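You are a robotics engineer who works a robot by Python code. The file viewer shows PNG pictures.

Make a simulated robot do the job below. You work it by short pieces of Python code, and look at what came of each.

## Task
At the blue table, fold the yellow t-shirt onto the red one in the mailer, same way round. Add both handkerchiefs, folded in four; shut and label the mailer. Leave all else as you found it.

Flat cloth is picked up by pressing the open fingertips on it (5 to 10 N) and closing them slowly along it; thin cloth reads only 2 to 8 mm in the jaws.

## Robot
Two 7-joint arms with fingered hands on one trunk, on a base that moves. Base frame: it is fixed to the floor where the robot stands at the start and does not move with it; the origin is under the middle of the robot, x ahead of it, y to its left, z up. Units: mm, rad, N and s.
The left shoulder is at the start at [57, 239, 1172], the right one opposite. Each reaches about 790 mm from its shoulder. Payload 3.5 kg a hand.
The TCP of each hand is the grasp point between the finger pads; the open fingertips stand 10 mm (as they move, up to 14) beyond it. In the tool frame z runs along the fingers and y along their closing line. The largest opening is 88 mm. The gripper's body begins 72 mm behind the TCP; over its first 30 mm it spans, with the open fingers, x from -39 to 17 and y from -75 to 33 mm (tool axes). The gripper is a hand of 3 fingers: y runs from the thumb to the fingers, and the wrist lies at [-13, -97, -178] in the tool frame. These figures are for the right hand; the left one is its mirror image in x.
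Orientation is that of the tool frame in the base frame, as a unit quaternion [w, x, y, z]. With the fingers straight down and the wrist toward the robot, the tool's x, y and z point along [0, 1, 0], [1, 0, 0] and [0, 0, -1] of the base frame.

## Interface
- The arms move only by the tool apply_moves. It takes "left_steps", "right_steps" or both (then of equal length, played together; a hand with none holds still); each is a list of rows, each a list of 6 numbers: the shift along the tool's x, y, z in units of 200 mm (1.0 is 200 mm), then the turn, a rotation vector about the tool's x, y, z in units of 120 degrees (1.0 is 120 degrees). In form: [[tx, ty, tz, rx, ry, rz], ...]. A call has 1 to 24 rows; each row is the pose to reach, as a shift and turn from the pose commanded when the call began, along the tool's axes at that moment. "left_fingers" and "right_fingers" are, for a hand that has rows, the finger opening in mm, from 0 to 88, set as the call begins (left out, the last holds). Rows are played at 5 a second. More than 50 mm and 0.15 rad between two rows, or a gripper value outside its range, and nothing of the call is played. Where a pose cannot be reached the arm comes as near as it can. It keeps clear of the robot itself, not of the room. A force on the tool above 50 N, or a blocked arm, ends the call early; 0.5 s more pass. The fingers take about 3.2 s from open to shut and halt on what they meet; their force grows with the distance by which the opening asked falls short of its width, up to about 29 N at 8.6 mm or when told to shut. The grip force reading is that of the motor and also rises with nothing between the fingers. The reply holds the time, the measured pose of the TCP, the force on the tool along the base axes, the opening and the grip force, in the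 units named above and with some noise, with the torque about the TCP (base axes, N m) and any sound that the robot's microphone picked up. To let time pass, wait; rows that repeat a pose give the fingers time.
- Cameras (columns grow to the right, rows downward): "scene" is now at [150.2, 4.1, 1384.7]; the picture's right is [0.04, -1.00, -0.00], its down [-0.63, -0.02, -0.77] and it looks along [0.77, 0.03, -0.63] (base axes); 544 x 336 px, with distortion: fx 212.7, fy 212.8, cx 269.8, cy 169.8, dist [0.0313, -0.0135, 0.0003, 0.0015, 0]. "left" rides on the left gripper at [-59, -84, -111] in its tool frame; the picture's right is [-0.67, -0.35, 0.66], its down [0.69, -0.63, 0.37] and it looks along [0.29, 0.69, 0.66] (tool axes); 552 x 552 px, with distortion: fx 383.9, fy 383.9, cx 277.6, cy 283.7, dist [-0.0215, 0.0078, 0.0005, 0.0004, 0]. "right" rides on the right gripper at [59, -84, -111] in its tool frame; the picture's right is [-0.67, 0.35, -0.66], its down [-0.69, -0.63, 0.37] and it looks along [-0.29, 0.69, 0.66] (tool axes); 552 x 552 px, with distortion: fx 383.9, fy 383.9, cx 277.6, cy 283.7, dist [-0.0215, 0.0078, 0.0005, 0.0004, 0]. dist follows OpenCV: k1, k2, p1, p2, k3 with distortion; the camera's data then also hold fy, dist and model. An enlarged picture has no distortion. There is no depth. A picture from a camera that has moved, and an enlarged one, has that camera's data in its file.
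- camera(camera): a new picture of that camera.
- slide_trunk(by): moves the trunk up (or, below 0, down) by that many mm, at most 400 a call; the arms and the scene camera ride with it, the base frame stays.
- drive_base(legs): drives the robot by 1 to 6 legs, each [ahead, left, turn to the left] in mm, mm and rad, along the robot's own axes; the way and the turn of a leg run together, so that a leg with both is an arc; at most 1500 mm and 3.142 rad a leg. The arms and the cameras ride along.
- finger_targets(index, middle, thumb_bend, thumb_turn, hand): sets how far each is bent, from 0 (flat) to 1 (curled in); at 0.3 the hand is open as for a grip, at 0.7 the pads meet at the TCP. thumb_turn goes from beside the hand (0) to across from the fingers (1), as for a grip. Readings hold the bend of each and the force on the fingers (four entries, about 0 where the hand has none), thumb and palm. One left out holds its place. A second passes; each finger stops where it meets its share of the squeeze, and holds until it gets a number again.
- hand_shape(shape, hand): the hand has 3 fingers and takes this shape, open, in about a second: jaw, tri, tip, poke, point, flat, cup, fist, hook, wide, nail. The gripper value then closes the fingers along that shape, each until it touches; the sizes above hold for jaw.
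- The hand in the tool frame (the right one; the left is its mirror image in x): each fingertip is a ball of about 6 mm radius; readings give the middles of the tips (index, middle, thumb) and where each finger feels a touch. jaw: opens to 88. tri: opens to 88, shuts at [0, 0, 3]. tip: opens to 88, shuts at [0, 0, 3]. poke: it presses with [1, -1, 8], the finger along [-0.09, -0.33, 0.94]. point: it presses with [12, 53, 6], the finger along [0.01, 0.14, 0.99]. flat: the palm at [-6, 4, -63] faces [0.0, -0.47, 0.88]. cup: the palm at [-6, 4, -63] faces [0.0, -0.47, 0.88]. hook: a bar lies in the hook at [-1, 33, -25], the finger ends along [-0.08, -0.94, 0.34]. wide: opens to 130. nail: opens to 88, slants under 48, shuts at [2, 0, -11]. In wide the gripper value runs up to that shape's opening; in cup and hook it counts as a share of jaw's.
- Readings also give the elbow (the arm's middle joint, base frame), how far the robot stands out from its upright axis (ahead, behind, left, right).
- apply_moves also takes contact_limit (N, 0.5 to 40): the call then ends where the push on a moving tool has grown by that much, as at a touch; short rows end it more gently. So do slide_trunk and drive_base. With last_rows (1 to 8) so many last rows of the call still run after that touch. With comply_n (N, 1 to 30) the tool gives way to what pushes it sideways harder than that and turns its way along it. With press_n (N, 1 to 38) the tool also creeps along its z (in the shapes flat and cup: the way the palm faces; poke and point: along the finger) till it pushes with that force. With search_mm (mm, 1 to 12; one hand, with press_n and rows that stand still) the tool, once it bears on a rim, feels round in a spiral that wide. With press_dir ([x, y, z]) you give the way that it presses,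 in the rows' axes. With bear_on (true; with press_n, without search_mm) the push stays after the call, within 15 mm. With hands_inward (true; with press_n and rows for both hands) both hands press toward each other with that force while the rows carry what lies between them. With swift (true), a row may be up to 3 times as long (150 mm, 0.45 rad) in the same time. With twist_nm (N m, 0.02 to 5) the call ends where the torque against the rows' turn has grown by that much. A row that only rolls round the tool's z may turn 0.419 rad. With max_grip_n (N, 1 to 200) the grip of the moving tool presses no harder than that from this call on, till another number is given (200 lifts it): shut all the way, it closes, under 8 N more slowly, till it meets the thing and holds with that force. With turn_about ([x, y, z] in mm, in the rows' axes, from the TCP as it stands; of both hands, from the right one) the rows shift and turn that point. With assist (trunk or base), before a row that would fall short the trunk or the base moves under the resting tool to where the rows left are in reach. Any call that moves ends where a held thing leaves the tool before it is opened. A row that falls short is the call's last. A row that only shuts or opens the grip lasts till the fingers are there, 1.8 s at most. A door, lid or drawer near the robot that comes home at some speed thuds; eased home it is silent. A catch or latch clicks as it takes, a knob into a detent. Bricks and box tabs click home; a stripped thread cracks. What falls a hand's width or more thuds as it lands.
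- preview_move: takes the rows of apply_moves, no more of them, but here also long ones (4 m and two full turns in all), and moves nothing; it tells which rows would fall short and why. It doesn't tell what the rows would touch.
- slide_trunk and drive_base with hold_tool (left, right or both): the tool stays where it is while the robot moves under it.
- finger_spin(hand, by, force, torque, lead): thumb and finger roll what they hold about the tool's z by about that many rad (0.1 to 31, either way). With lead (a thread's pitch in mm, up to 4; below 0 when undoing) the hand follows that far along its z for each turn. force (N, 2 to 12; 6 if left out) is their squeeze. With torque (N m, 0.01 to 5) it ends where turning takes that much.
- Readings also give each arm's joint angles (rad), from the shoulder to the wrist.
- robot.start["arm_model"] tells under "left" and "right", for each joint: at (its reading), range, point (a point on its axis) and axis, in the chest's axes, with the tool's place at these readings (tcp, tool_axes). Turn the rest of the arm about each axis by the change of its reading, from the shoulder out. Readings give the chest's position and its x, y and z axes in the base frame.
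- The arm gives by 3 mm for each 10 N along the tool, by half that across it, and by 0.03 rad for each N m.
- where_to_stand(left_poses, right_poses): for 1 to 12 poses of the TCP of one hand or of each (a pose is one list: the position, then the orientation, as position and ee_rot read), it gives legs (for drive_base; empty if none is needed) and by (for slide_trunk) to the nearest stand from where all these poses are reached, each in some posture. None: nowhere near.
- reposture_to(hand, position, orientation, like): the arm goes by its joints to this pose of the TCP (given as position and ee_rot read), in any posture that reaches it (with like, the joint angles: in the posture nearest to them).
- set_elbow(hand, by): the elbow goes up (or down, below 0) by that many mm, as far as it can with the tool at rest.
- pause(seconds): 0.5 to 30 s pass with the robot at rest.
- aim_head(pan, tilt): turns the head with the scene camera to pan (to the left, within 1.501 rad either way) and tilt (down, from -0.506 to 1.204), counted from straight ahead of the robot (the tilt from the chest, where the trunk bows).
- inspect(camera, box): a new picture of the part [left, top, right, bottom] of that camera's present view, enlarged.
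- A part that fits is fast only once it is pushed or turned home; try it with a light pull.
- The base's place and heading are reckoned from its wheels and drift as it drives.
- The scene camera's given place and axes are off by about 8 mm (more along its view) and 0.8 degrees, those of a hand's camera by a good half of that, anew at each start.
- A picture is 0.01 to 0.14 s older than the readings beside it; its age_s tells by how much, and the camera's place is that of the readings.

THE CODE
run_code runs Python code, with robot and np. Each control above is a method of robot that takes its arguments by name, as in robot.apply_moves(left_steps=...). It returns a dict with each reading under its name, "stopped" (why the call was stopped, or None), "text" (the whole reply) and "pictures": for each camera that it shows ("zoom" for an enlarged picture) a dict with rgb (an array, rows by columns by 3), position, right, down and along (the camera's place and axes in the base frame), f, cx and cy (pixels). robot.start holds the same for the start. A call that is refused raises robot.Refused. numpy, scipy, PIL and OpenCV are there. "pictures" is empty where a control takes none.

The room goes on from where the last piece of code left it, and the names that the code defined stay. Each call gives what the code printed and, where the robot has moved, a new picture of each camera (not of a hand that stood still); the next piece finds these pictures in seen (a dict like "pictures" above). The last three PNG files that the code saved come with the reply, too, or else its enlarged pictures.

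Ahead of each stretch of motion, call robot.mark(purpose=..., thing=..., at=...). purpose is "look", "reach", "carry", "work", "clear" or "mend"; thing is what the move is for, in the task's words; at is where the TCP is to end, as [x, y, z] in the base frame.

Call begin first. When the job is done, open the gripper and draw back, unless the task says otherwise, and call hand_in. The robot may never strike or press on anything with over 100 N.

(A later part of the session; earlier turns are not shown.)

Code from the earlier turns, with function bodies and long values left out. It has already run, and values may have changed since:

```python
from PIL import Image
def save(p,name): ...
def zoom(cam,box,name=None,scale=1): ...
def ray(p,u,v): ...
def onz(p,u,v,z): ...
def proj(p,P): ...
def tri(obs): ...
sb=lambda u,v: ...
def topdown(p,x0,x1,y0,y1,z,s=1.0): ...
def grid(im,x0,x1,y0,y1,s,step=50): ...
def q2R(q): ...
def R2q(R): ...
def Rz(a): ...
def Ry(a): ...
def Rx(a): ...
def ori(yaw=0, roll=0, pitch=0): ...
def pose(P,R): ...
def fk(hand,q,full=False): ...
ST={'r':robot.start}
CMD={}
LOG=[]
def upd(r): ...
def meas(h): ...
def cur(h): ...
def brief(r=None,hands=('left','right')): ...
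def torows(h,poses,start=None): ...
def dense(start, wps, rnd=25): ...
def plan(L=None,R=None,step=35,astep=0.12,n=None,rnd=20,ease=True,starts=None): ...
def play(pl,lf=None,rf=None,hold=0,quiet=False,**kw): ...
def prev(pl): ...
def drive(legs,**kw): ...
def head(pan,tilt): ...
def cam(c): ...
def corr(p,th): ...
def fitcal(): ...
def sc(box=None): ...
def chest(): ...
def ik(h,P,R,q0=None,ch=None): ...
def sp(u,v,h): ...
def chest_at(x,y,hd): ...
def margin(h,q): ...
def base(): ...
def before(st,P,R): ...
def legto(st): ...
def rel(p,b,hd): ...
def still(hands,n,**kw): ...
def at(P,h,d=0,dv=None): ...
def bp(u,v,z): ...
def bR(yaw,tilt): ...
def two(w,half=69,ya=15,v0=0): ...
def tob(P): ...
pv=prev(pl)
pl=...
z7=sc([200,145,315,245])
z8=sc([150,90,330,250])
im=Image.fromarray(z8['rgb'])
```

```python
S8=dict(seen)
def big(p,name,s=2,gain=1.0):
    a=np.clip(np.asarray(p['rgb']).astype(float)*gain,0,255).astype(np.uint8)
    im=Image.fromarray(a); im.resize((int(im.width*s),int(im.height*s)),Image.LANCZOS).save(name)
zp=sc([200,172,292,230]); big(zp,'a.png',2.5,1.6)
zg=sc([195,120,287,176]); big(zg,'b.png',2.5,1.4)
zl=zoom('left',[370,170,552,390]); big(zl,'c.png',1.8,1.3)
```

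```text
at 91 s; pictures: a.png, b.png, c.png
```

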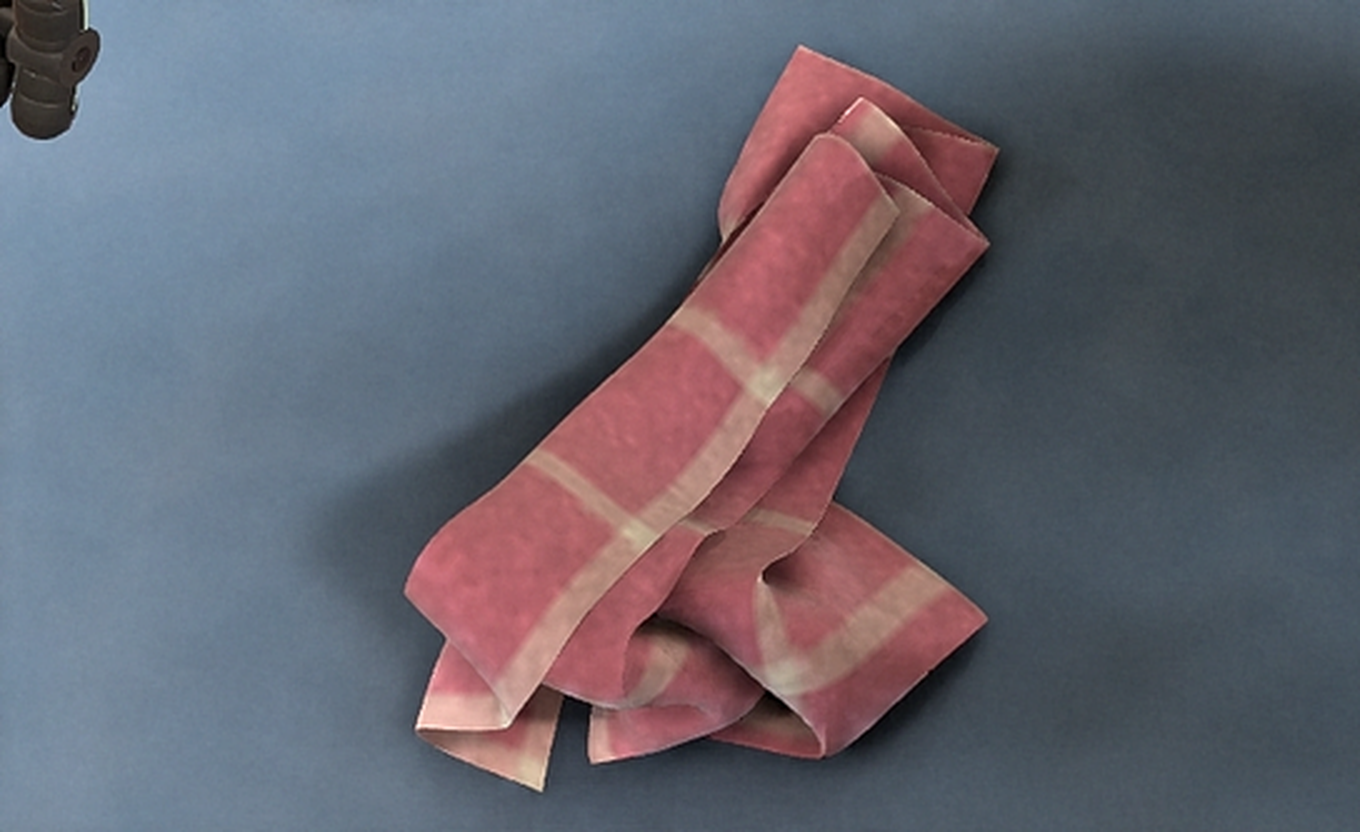

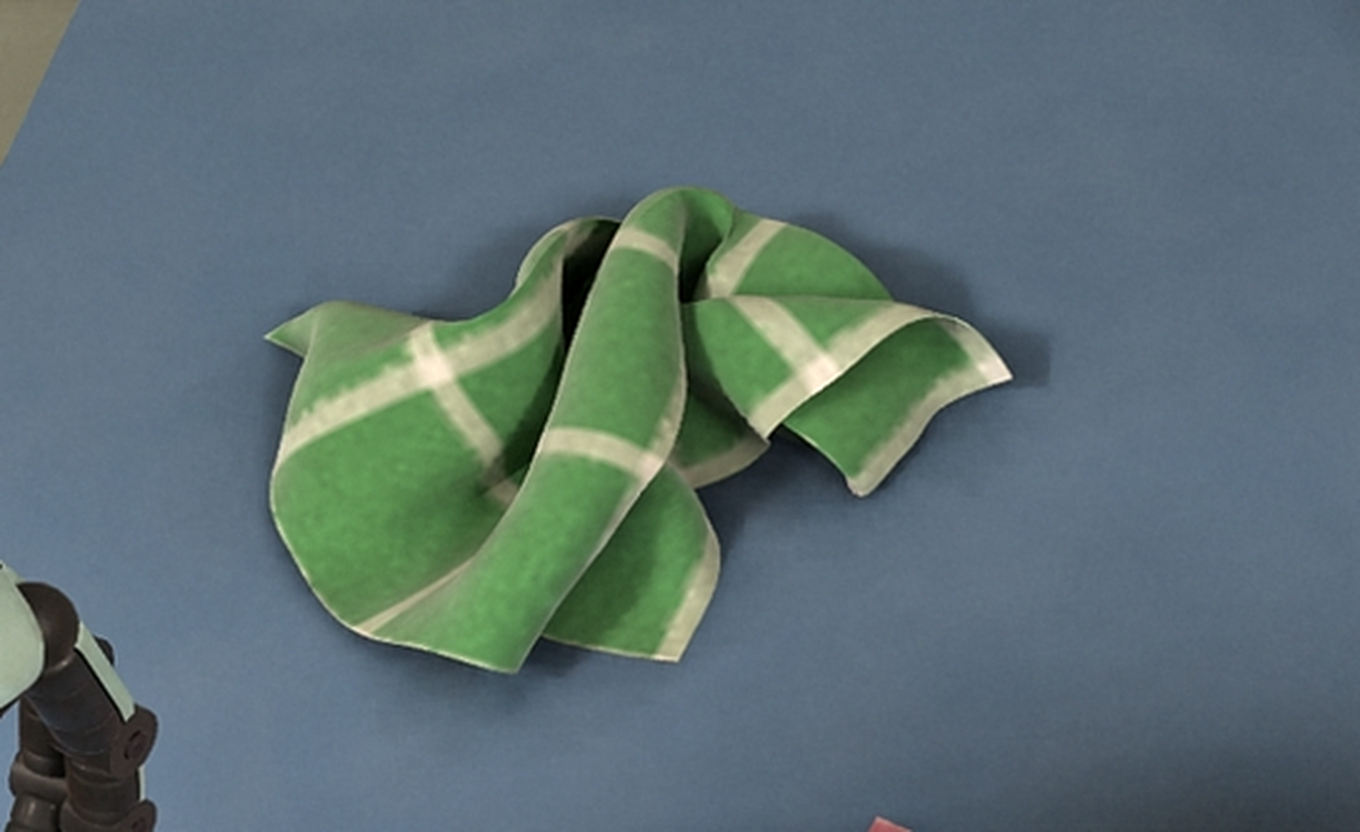

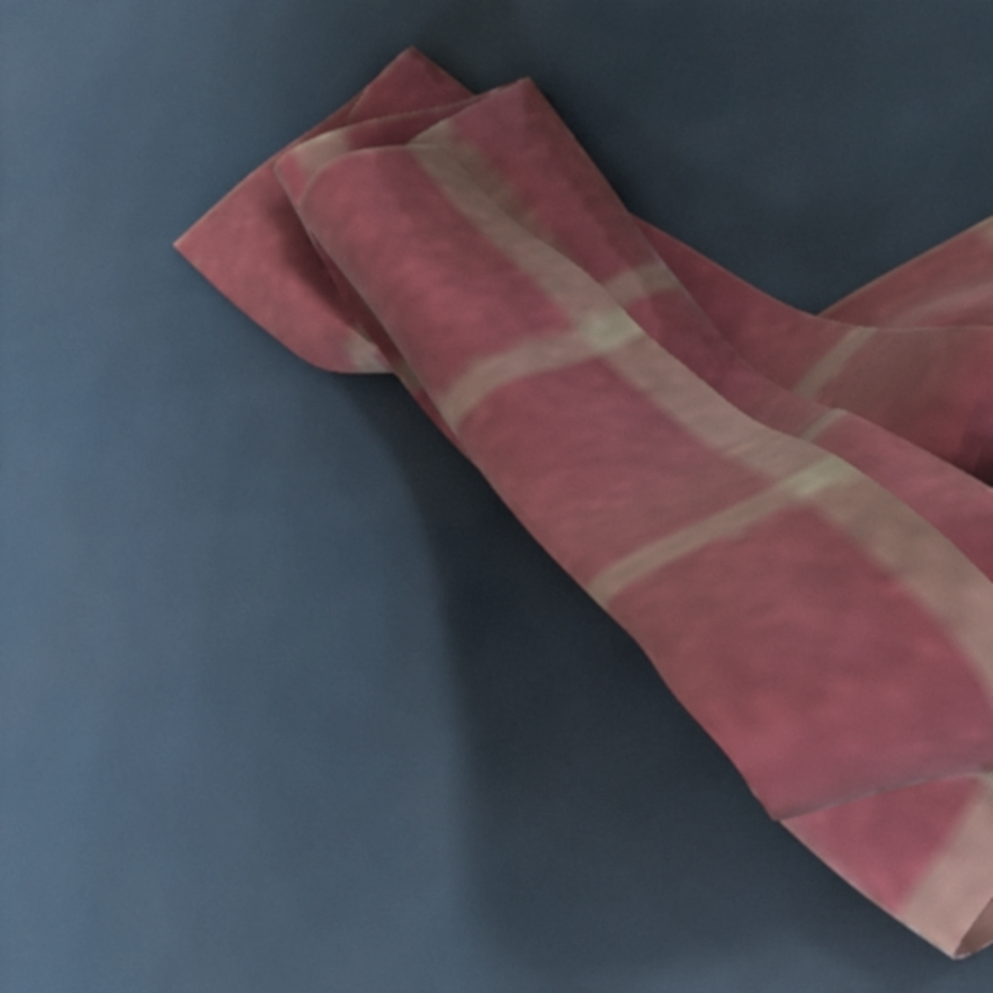

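```python
k=2.5;m=1.8
print('C',tri([(zp,800/k,45/k),(zl,175/m,245/m)]),tri([(zp,800/k,45/k),(zl,175/m,245/m),(S8['right'],84,91)]))
print('fold3',tri([(zp,997/k,150/k),(zl,412/m,47/m),(S8['right'],97,141)]))
print('fold2',tri([(zp,988/k,242/k),(zl,527/m,78/m),(S8['right'],71,149)]))
x1=tri([(zp,765/k,385/k),(zl,612/m,325/m)]);x2=tri([(zp,640/k,535/k),(zl,822/m,475/m)]);xb=tri([(zp,895/k,208/k),(zl,412/m,145/m)])
print('x1',x1,'x2',x2,'B',xb,np.linalg.norm(x1[0]-x2[0]),np.linalg.norm(x1[0]-xb[0]))
print('foldA',tri([(zp,418/k,730/k),(zl,957/m,958/m)]))
for n,uv in dict(A=(543,790),D=(590,762),edge=(720,210),f=(510,722)).items(): print(n,onz(zp,uv[0]/k,uv[1]/k,806))
print('green A',tri([(zg,1012/k,378/k),(S8['left'],307,177),(S8['right'],193,87)]))
print('green 678',tri([(zg,678/k,660/k),(S8['left'],327,258)]))
B=(600,1150,650,1100)
Image.fromarray(grid(topdown(z8,*B,808,2.0),*B,2.0,50)).save('a.png')
```

```text
C (array([886. , 776.8, 797.2]), [0.8, 0.8]) (array([880.3, 778.1, 806.4]), [2.1, 2.5, 2.0])
fold3 (array([846.4, 723.4, 811.5]), [1.4, 2.4, 2.3])
fold2 (array([819.7, 725.1, 808.6]), [1.8, 2.3, 1.6])
x1 (array([771.6, 776.3, 818.8]), [1.1, 1.1]) x2 (array([719.6, 799.4, 844.2]), [1.4, 1.4]) B (array([828.6, 747.7, 813.3]), [1.2, 1.2]) 62.364524329490806 63.97003020732301
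foldA (array([683.9, 851.8, 810. ]), [2.5, 2.5])
A [674.3 820.8 806. ]
D [681.2 810.7 806. ]
edge [829.5 793.2 806. ]
f [690.3 830.4 806. ]
green A (array([1023.6,  749.1,  816.9]), [1.7, 2.3, 2.1])
green 678 (array([937.2, 835.3, 795.5]), [0.4, 0.4])
at 91 s; pictures: a.png
```

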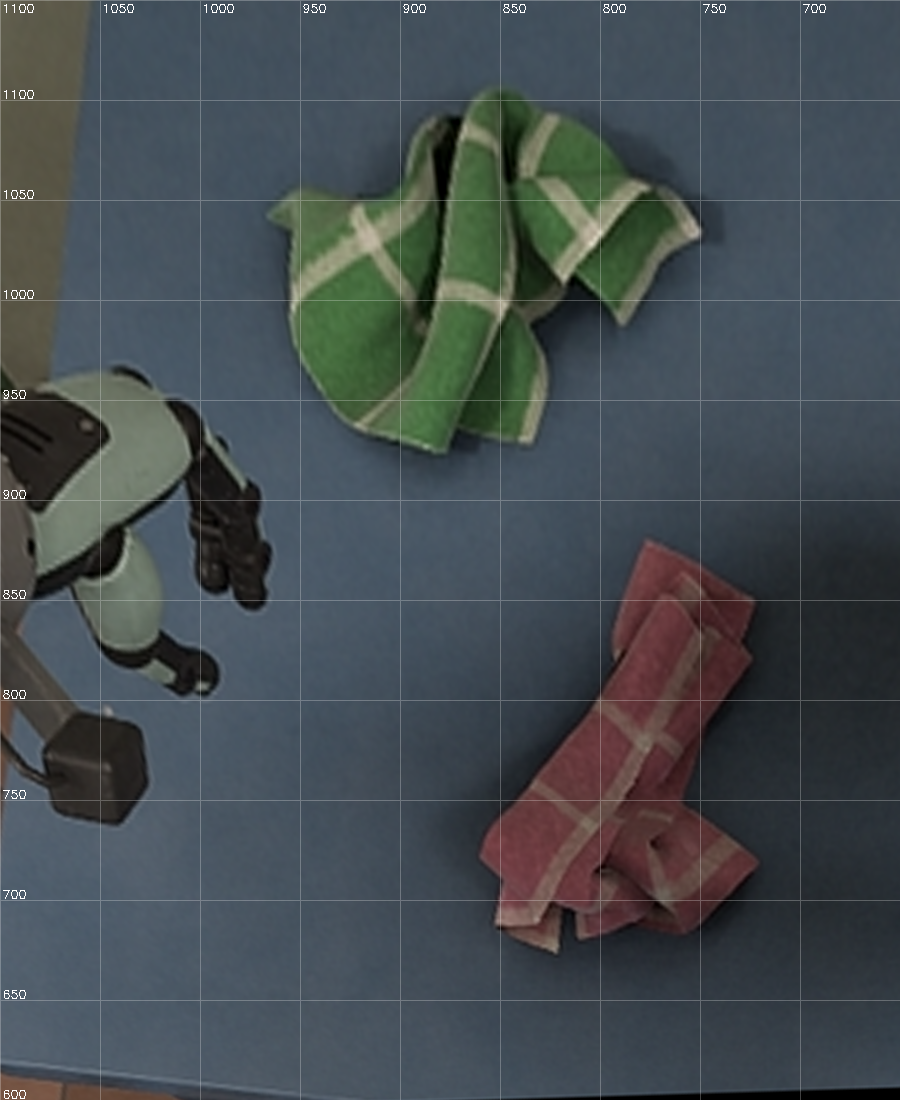

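```python
PC=np.array([860,777,0.]); RC=ori(-17)
robot.mark(purpose='reach',thing='pink handkerchief',at=list(at(PC,10)))
pl=plan(L=[(np.array([835,800,905.]),RC),(at(PC,48),RC)],step=30,rnd=25)
prev(pl); r=play(pl,lf=24)
Lc=cam('left'); zl=zoom('left',[230,250,450,470]); big(zl,'a.png',1.8,1.3)
zp2=sc([200,160,292,218]); big(zp2,'b.png',2,1.5)
print(r['left_fingertips'])
```

```text
preview: every row is in reach
left fingertips at the last pose, as now bent (base frame): [[874.0, 767.0, 847.0], [878.0, 780.0, 847.0], [844.0, 781.0, 848.0]]
t 94.0 stopped: None base [348.7, 702.7, -0.11]
  left [859.8, 776.2, 850.2] F [0.3, -0.1, 0.6] gap 24.2 grip 0.0 elbow [631.0, 1045.0, 1138.0] ff [0.0, 0.1, 0.1, 0.0, 0.0, 0.0]
  > left joints allow a turn about the tool's z of: [0.524, -1.92]
[[-5.3, 18.4, 4.5], [9.2, 18.1, 3.0], [0.3, -18.9, 2.5]]
at 94 s; pictures: scene, left, a.png, b.png
```

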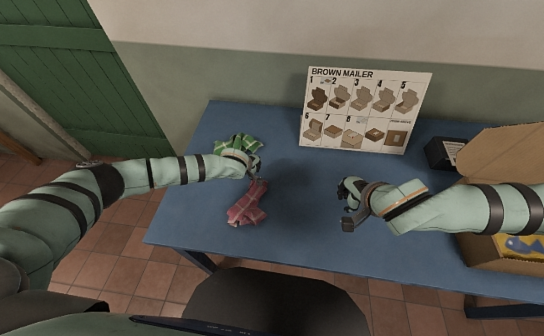

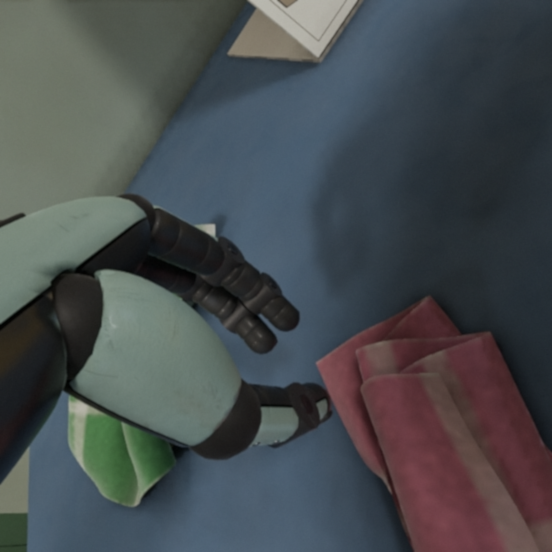

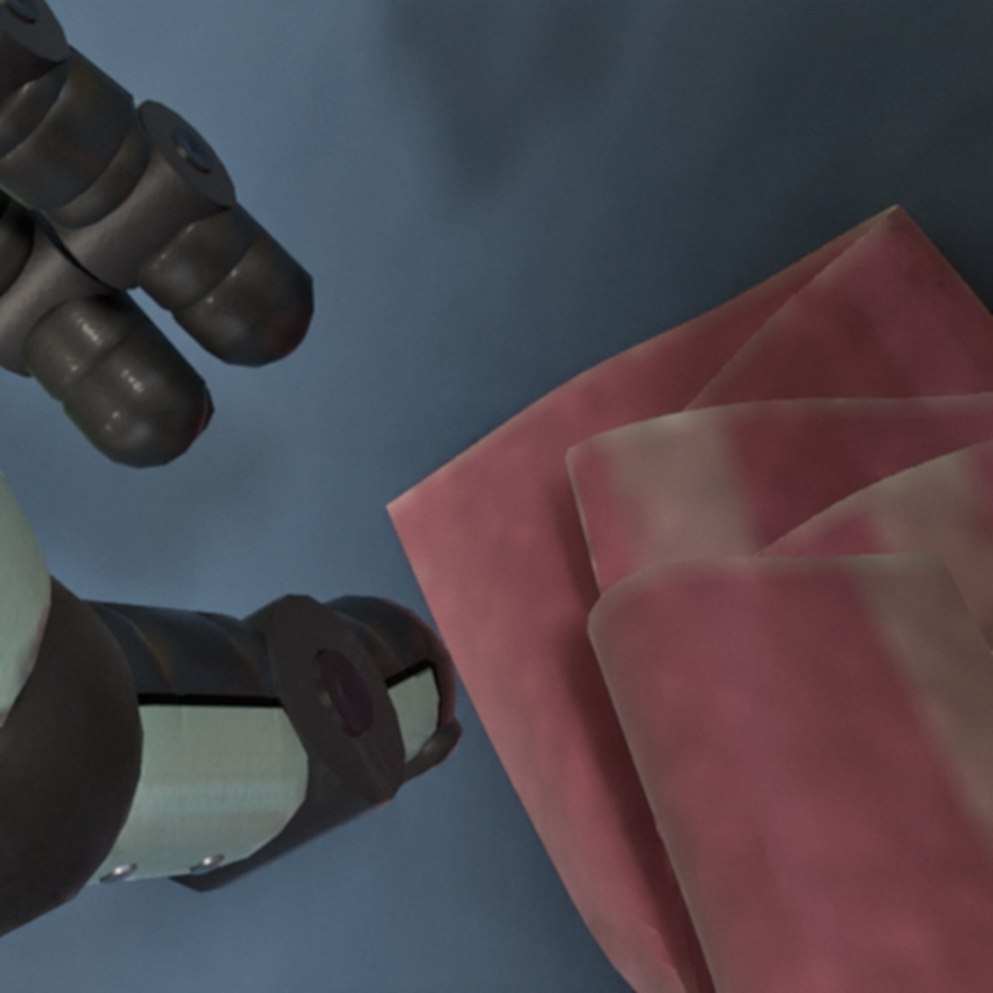

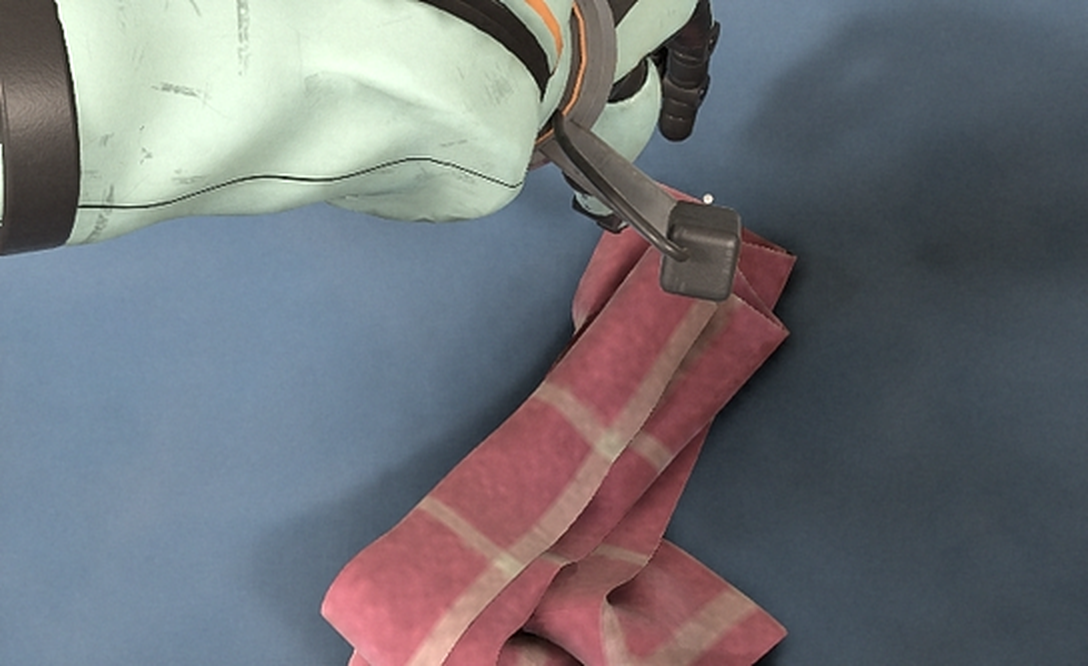

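```python
P,R=meas('left'); tips=np.array(ST['r']['left_fingertips'])
print('tips proj',proj(zl,(R@tips.T).T+P)*1.8)
m=1.8
for n,uv,uv2 in (('C',(388,507),(800,45)),('p2',(568,452),(860,100)),('top',(592,612),(820,137)),('f3',(895,208),(997,150))):
    print(n,tri([(zl,uv[0]/m,uv[1]/m),(zp,uv2[0]/2.5,uv2[1]/2.5)]),onz(zl,uv[0]/m,uv[1]/m,804),onz(zl,uv[0]/m,uv[1]/m,814))
print('CD edge',onz(zl,500/m,765/m,804),onz(zl,600/m,950/m,804))
```

```text
tips proj [[260.7 313.4]
 [149.8 410.3]
 [369.3 677.1]]
C (array([864.4, 774.3, 829.8]), [1.2, 1.2]) [882.9 781.  804. ] [875.2 778.6 814. ]
p2 (array([810.8, 752.7, 889.4]), [0.6, 0.6]) [867.  763.3 804. ] [860.4 762.1 814. ]
top (array([823. , 764.5, 855.6]), [1.0, 1.0]) [854.3 774.8 804. ] [848.4 772.9 814. ]
f3 (array([859.7, 722.6, 789.4]), [0.2, 0.2]) [851.2 724.5 804. ] [845.6 725.8 814. ]
CD edge [853.4 793.  804. ] [834.3 798.8 804. ]
at 94 s; pictures: none, as the robot has not moved
```

```python
PC=np.array([860,780.5,0.])
def pinch(d,h=9.0,n=6.5,step=16,pre=None):
    # d: hand -> (P,R)
    kw={('L' if k=='left' else 'R'):[(at(P,h),R)] for k,(P,R) in d.items()}
    r=play(plan(step=step,**kw),quiet=True); hs=tuple(d)
    for i in range(3):
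        r=upd(robot.apply_moves(press_n=n,**{k+'_steps':[[0.0]*6]*2 for k in hs}))
        for k in hs: CMD.pop(k,None)
        if all(r[k+'_ft_force'][2]>n-2 for k in hs): break
    brief(r,hs)
    if all(r[k+'_ft_force'][2]>n-2.5 for k in hs):
        return still(hs,4,press_n=n,**{k+'_fingers':0 for k in hs})
    print('no firm touch')
r=pinch({'left':(PC,RC)})
zl=zoom('left',[200,250,420,470]); big(zl,'a.png',1.6,1.3)
robot.mark(purpose='work',thing='pink handkerchief',at=list(at(PC,70)))
r=play(plan(L=[(at(PC,70),RC)],step=18))
zl=zoom('left',[200,250,500,550]); big(zl,'b.png',1.6,1.3)
```

```text
t 95.8 stopped: None base [348.7, 702.7, -0.11]
  left [860.7, 779.8, 810.7] F [0.9, -0.1, 5.1] gap 24.4 grip 0.1 elbow [623.0, 1030.0, 1121.0] ff [0.1, 0.0, 0.0, 0.1, 0.0, 0.0]
  > left joints allow a turn about the tool's z of: [0.524, -1.571]
t 101.6 stopped: None base [348.7, 702.7, -0.11]
  left [860.5, 779.3, 809.3] F [0.9, -0.8, 1.8] gap 0.0 grip 28.9 elbow [623.0, 1030.0, 1120.0] ff [0.1, 0.0, 0.1, 0.1, 0.0, 0.0]
  > left joints allow a turn about the tool's z of: [0.524, -1.571]
t 103.2 stopped: None base [348.7, 702.7, -0.11]
  left [859.6, 781.6, 871.4] F [0.5, -1.3, -0.7] gap 0.0 grip 3.0 elbow [629.0, 1056.0, 1144.0] ff [0.0, 0.1, 0.0, 0.1, 0.1, 0.0]
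  > left joints allow a turn about the tool's z of: [0.524, -1.92]
at 103 s; pictures: scene, left, a.png, b.png
```

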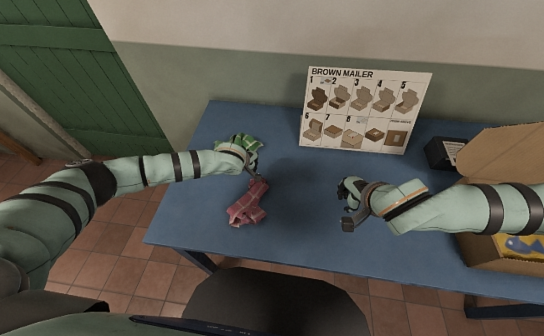

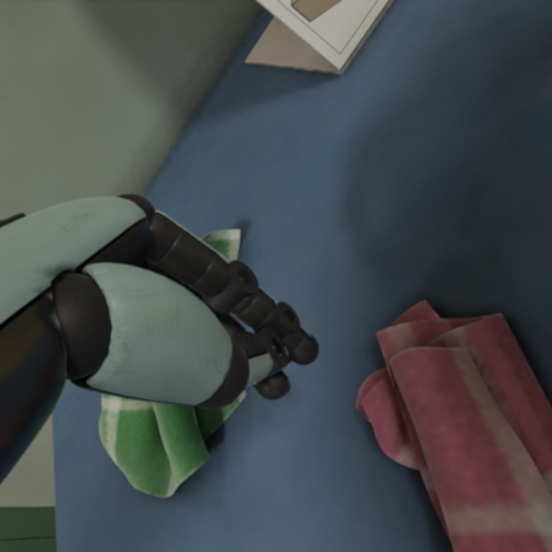

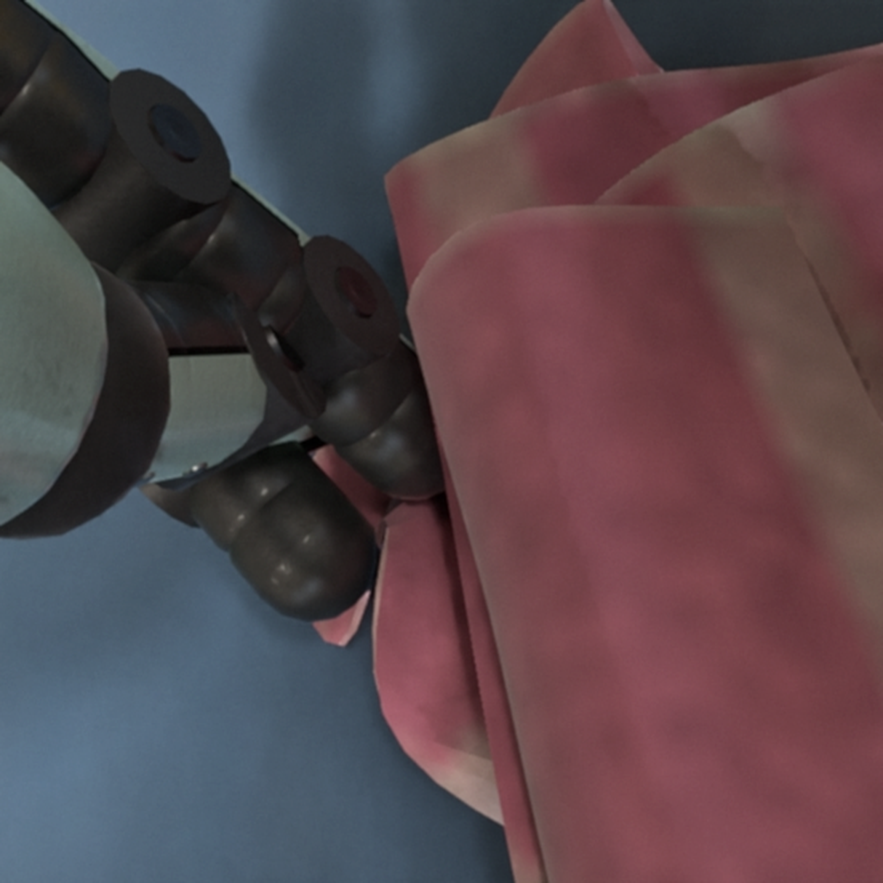

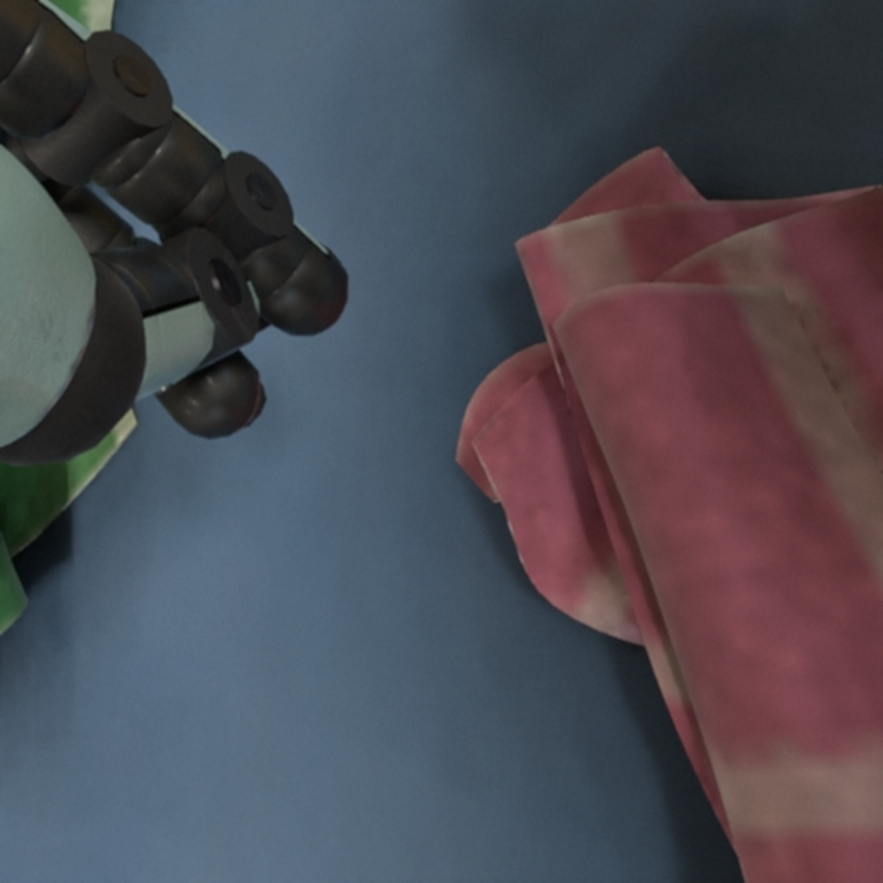

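```python
for t in LOG[-4:]:
    print([l for l in t.split('\n') if l.startswith(('left_fingertips','left_bend','left_position','left_ft'))])
zp2=sc([200,160,292,232]); big(zp2,'a.png',2.4,1.5)
```

```text
['left_position: [860.6, 780.0, 811.1]', 'left_ft_force: [0.4, 0.0, 1.5]', 'left_bend: [0.59, 0.59, 0.59, 1.0]', 'left_fingertips: [[-5.3, 18.4, 4.5], [9.2, 18.1, 3.0], [0.3, -18.9, 2.5]]']
['left_position: [860.7, 779.8, 810.7]', 'left_ft_force: [0.9, -0.1, 5.1]', 'left_bend: [0.59, 0.59, 0.59, 1.0]', 'left_fingertips: [[-5.1, 18.4, 2.7], [9.2, 18.1, 3.0], [0.3, -18.9, 2.5]]']
['left_position: [860.5, 779.3, 809.3]', 'left_ft_force: [0.9, -0.8, 1.8]', 'left_bend: [0.73, 0.75, 0.7, 1.0]', 'left_fingertips: [[-4.5, -3.7, 1.1], [8.9, -8.5, -0.5], [1.9, 9.5, -2.2]]']
['left_position: [859.6, 781.6, 871.4]', 'left_ft_force: [0.5, -1.3, -0.7]', 'left_bend: [0.72, 0.75, 0.74, 1.0]', 'left_fingertips: [[-6.0, -0.1, 2.6], [8.8, -5.8, -1.9], [0.1, 5.9, -2.0]]']
at 103 s; pictures: a.png
```

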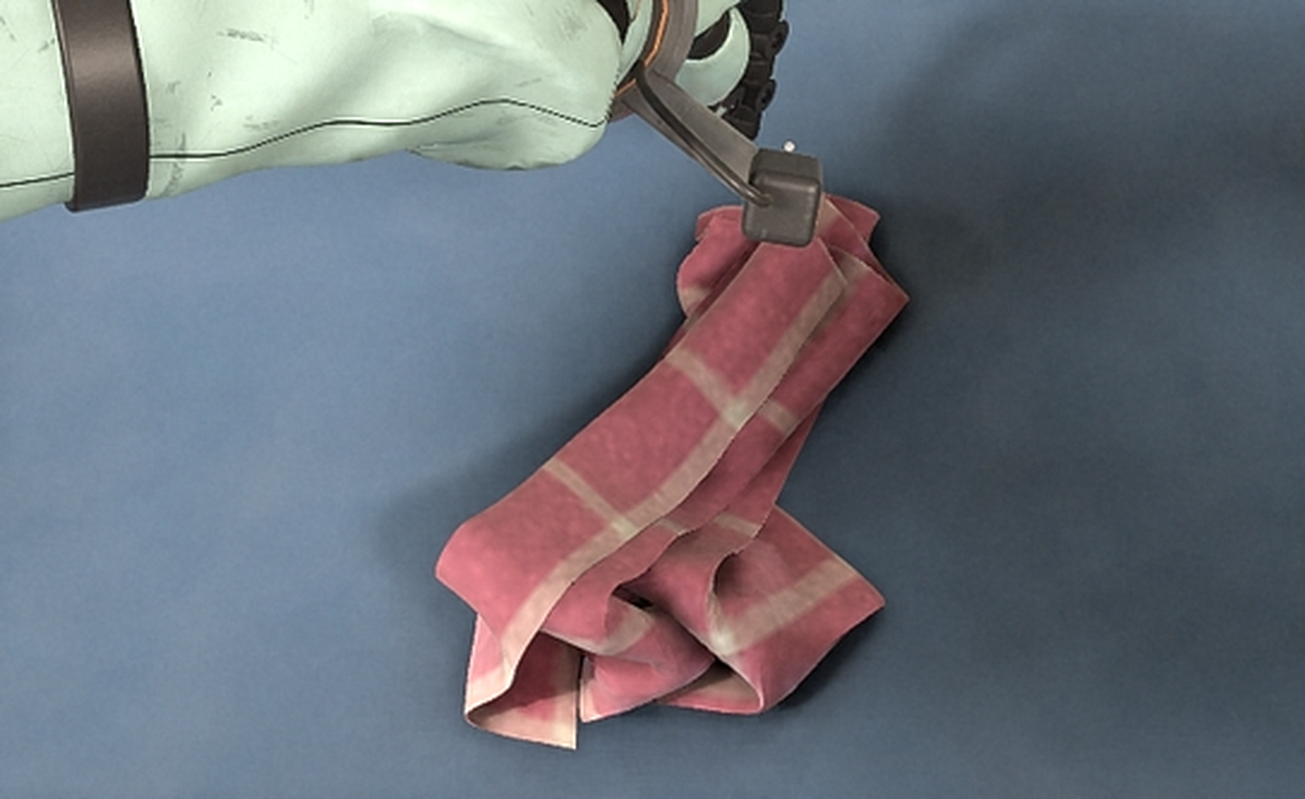

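```python
m=1.6
for uv in ((458,460),(497,502),(545,345),(475,440),(530,580),(590,625),(640,642),(557,325),(517,245),(655,150),(610,530)):
    print(uv,onz(zl,uv[0]/m,uv[1]/m,804),onz(zl,uv[0]/m,uv[1]/m,812))
for uv in ((700,212),(695,238),(678,280),(688,315),(575,748),(583,720),(468,715),(575,655)):
    print(uv,onz(zp2,uv[0]/2.4,uv[1]/2.4,806))
```

```text
(458, 460) [862.3 794.4 804. ] [857.8 792.3 812. ]
(497, 502) [852.1 795.  804. ] [848.1 792.9 812. ]
(545, 345) [860.9 769.  804. ] [856.5 768.1 812. ]
(475, 440) [861.7 789.7 804. ] [857.3 787.8 812. ]
(530, 580) [840.2 800.6 804. ] [836.7 798.3 812. ]
(590, 625) [828.9 798.9 804. ] [825.9 796.7 812. ]
(640, 642) [821.8 795.4 804. ] [819.2 793.3 812. ]
(557, 325) [861.1 765.  804. ] [856.7 764.2 812. ]
(517, 245) [876.4 757.6 804. ] [871.3 757.2 812. ]
(655, 150) [864.3 730.6 804. ] [859.7 731.4 812. ]
(610, 530) [834.4 785.8 804. ] [831.2 784.1 812. ]
(700, 212) [862.5 789.8 806. ]
(695, 238) [852.  790.7 806. ]
(678, 280) [835.3 795.  806. ]
(688, 315) [822.  790.5 806. ]
(575, 748) [673.5 811.6 806. ]
(583, 720) [682.1 810.1 806. ]
(468, 715) [682.6 844.8 806. ]
(575, 655) [702.4 814.8 806. ]
at 103 s; pictures: none, as the robot has not moved
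```

```python
PC=np.array([850,788,0.]); RC=ori(-14)
robot.mark(purpose='mend',thing='pink handkerchief',at=list(at(PC,9)))
r=play(plan(L=[(at(PC,45),RC)],n=6),lf=28,quiet=True)
print(r['left_fingertips'],r['left_finger_gap'])
def pinch(d,h=8.5,n=8,step=14,g=7,rows=4):
    kw={('L' if k=='left' else 'R'):[(at(P,h),R)] for k,(P,R) in d.items()}
    r=play(plan(step=step,**kw),quiet=True); hs=tuple(d)
    for i in range(3):
        r=upd(robot.apply_moves(press_n=n,**{k+'_steps':[[0.0]*6]*2 for k in hs}))
        for k in hs: CMD.pop(k,None)
        if all(r[k+'_ft_force'][2]>n-2 for k in hs): break
    for k in hs: print(k,r[k+'_position'],r[k+'_ft_force'],r[k+'_fingertips'])
    if all(r[k+'_ft_force'][2]>n-3 for k in hs):
        r=still(hs,rows,press_n=n,max_grip_n=g,**{k+'_fingers':0 for k in hs})
        for k in hs: print(k,r[k+'_fingertips'],r[k+'_bend'])
    else: print('no firm touch')
    return r
r=pinch({'left':(PC,RC)})
zl=zoom('left',[200,250,420,470]); big(zl,'a.png',1.6,1.3)
```

```text
[[-5.0, 19.3, 3.7], [10.3, 20.0, 4.0], [0.5, -20.3, 1.6]] 27.7
left [849.4, 788.2, 810.5] [0.3, -0.2, 6.1] [[-4.8, 20.2, 3.3], [8.7, 20.9, 3.3], [0.5, -21.0, 2.6]]
t 108.8 stopped: None base [348.7, 702.7, -0.11]
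  left [850.0, 787.2, 811.3] F [0.4, -1.0, 6.8] gap 0.0 grip 7.0 elbow [613.0, 1040.0, 1114.0] ff [0.1, 2.4, 0.0, 0.0, 0.1, 0.0]
  > left joints allow a turn about the tool's z of: [0.698, -1.745]
   left_touch [None, [6.8, 0.2, 11.0], None]
left [[-5.2, 2.8, 3.3], [10.5, 1.2, 4.2], [0.3, -9.1, 3.8]] [0.7, 0.71, 0.7, 1.0]
at 109 s; pictures: scene, left, a.png
```

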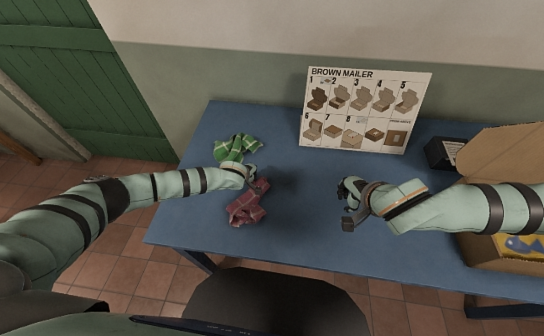

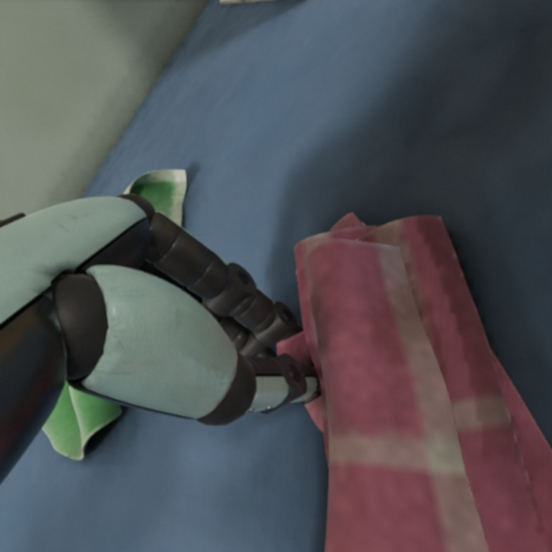

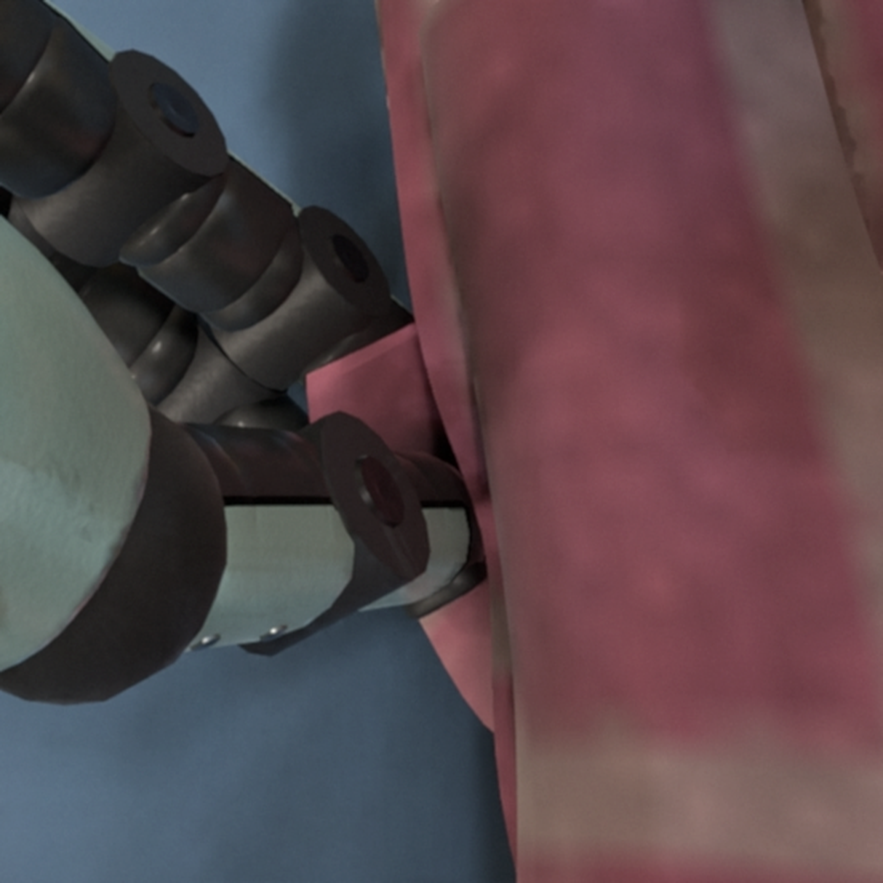

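```python
robot.mark(purpose='work',thing='pink handkerchief',at=[810,790,1070])
pl=plan(L=[(np.array([852,795,860.]),RC),(np.array([840,800,960.]),RC),(np.array([810,790,1070.]),RC)],step=22,rnd=20)
prev(pl); r=play(pl); print(r['left_fingertips'])
zp2=sc([170,110,320,240]); big(zp2,'a.png',2.2,1.4)
```

```text
preview: every row is in reach
left fingertips at the last pose, as now bent (base frame): [[811.0, 785.0, 1063.0], [813.0, 800.0, 1062.0], [800.0, 794.0, 1062.0]]
t 112.0 stopped: None base [348.7, 702.7, -0.11]
  left [809.9, 790.5, 1066.3] F [-0.3, -0.5, -1.1] gap 0.0 grip 7.1 elbow [648.0, 1104.0, 1235.0] ff [0.1, 0.0, 0.1, 0.1, 0.0, 0.0]
  > left joints allow a turn about the tool's z of: [2.793, -0.873]
[[-5.0, 2.1, 3.5], [10.2, -0.9, 3.6], [-0.1, -7.7, 3.2]]
at 112 s; pictures: scene, left, a.png
```

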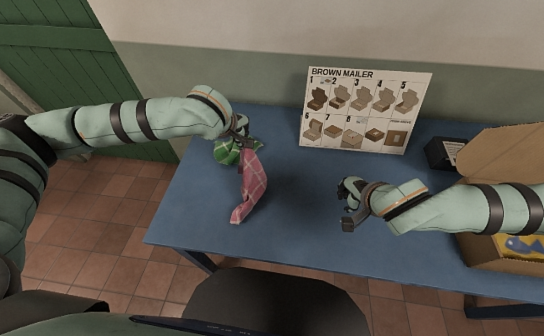

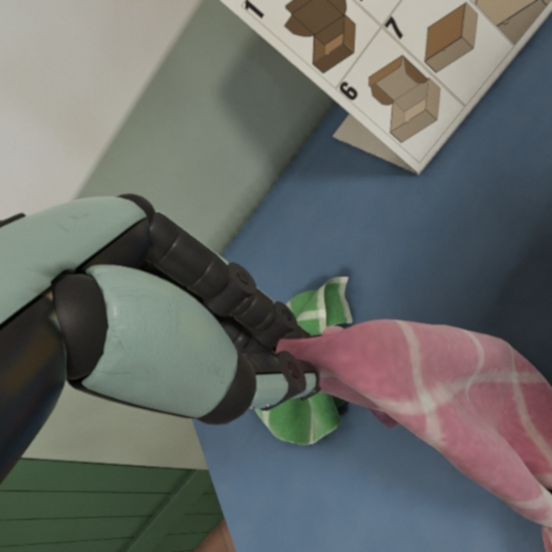

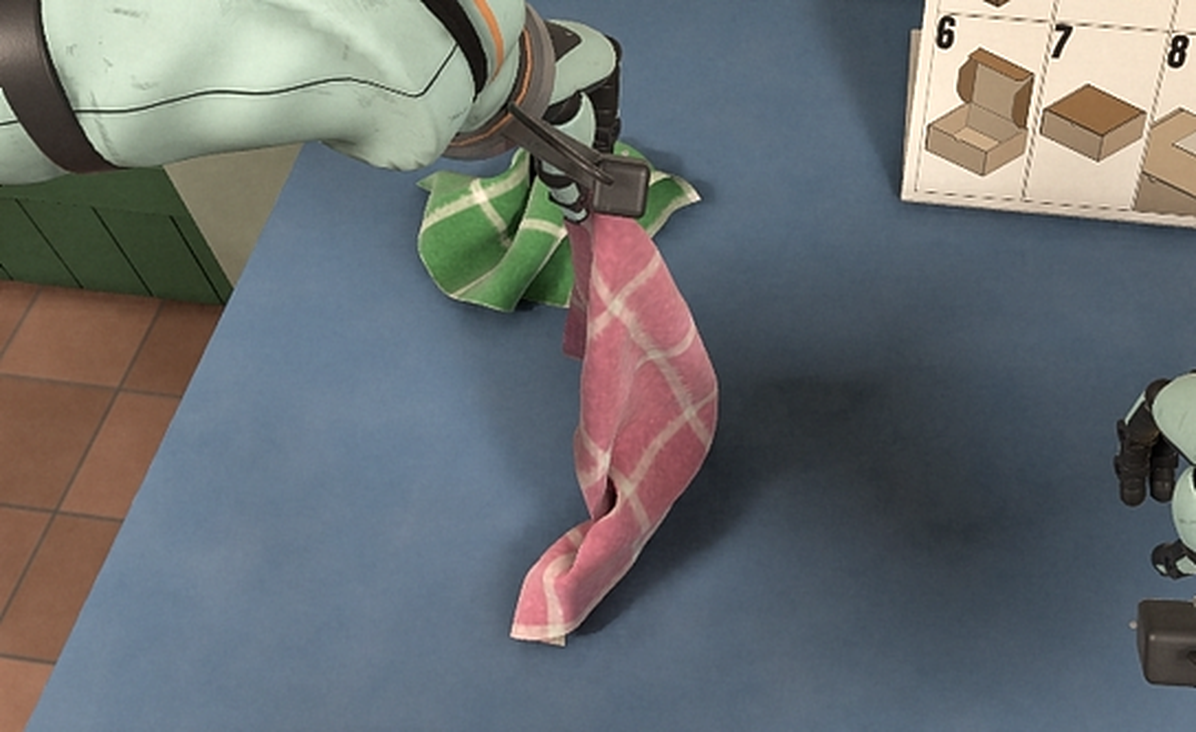

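```python
def oT(yaw,tilt=0,roll=0): return Rz(yaw)@Ry(-tilt)@ori(0,roll)
robot.mark(purpose='work',thing='pink handkerchief',at=[800,690,1195])
pl=plan(L=[(np.array([800,760,1150.]),oT(-55,8)),(np.array([800,690,1195.]),oT(-120,20))],step=20,astep=0.11,rnd=20)
pv=prev(pl)
if 'every row' in pv['text']:
    r=play(pl,hold=2); print(r['left_fingertips'])
    zp2=sc([210,70,370,230]); big(zp2,'a.png',2.4,1.4)
    Rc=cam('right'); big(Rc,'b.png',1.6,1.1)
```

```text
preview: every row is in reach
left fingertips at the last pose, as now bent (base frame): [[794.0, 690.0, 1188.0], [808.0, 685.0, 1186.0], [803.0, 696.0, 1185.0]]
t 116.5 stopped: None base [348.7, 702.7, -0.11]
  left [800.4, 689.7, 1190.5] F [0.2, -1.0, -0.2] gap 0.0 grip 6.8 elbow [694.0, 1017.0, 1253.0] ff [0.0, 0.1, 0.0, 0.1, 0.0, 0.0]
  > left joints allow a turn about the tool's z of: [0.349, -3.491]
[[-5.3, 2.9, 3.5], [10.2, -0.9, 3.6], [0.9, -7.0, 3.3]]
at 117 s; pictures: scene, left, a.png, b.png
```

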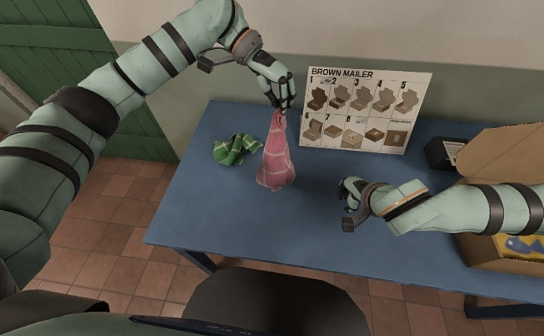

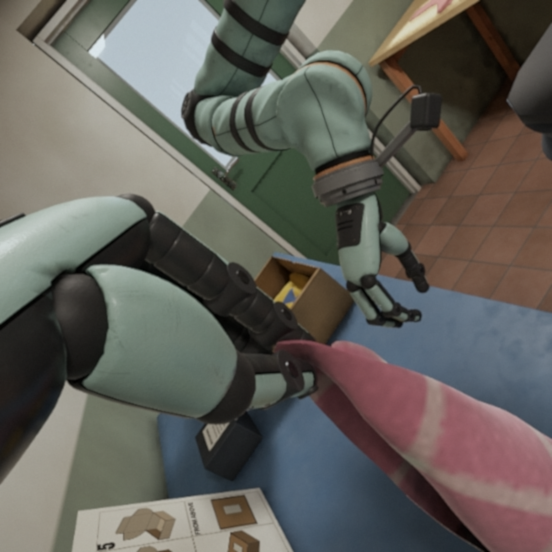

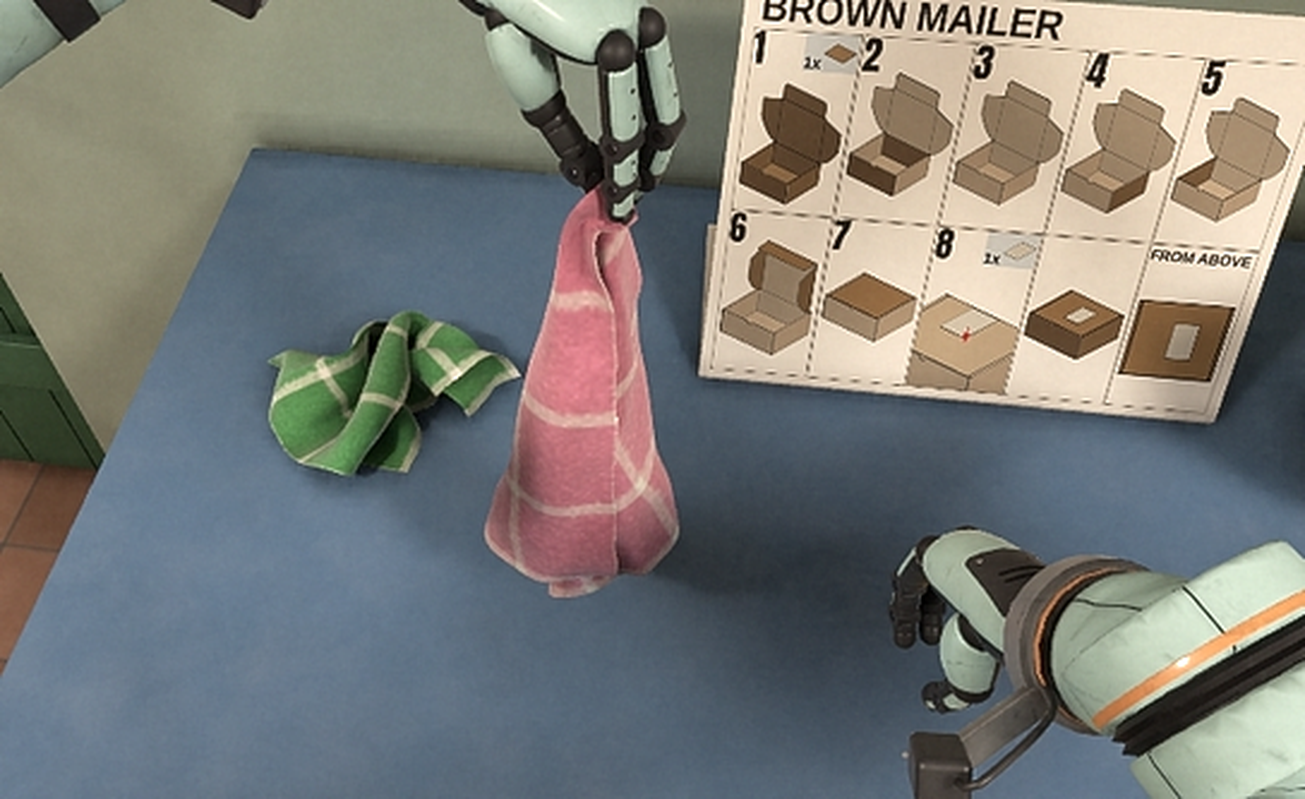

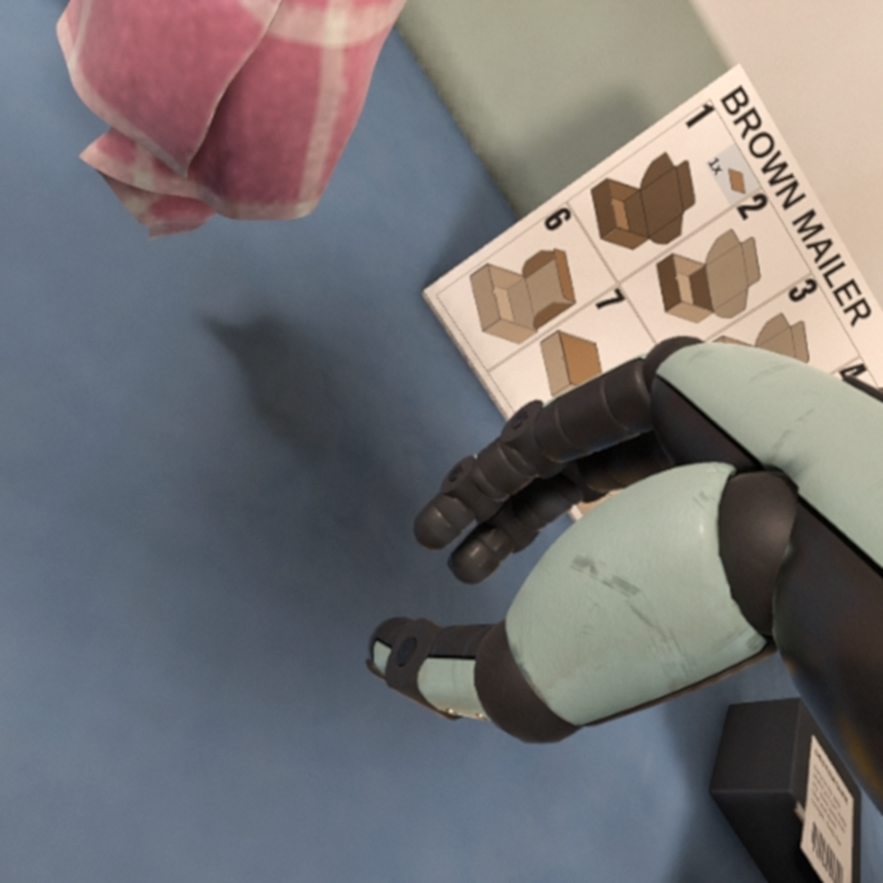

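```python
zr=zoom('right',[20,0,260,200]); big(zr,'a.png',1.9,1.1)
zs=sc([245,150,310,200]); big(zs,'b.png',2.2,1.5)
print(tri([(zp2,617/2.4,580/2.4),(Rc,186/1.6,175/1.6)]))
print('cross',tri([(zp2,616/2.4,508/2.4),(Rc,275/1.6,12/1.6)]))
```

```text
(array([753.6, 673. , 949.7]), [3.4, 3.4])
cross (array([ 758.7,  676.6, 1016.3]), [2.9, 2.9])
at 119 s; pictures: a.png, b.png
```

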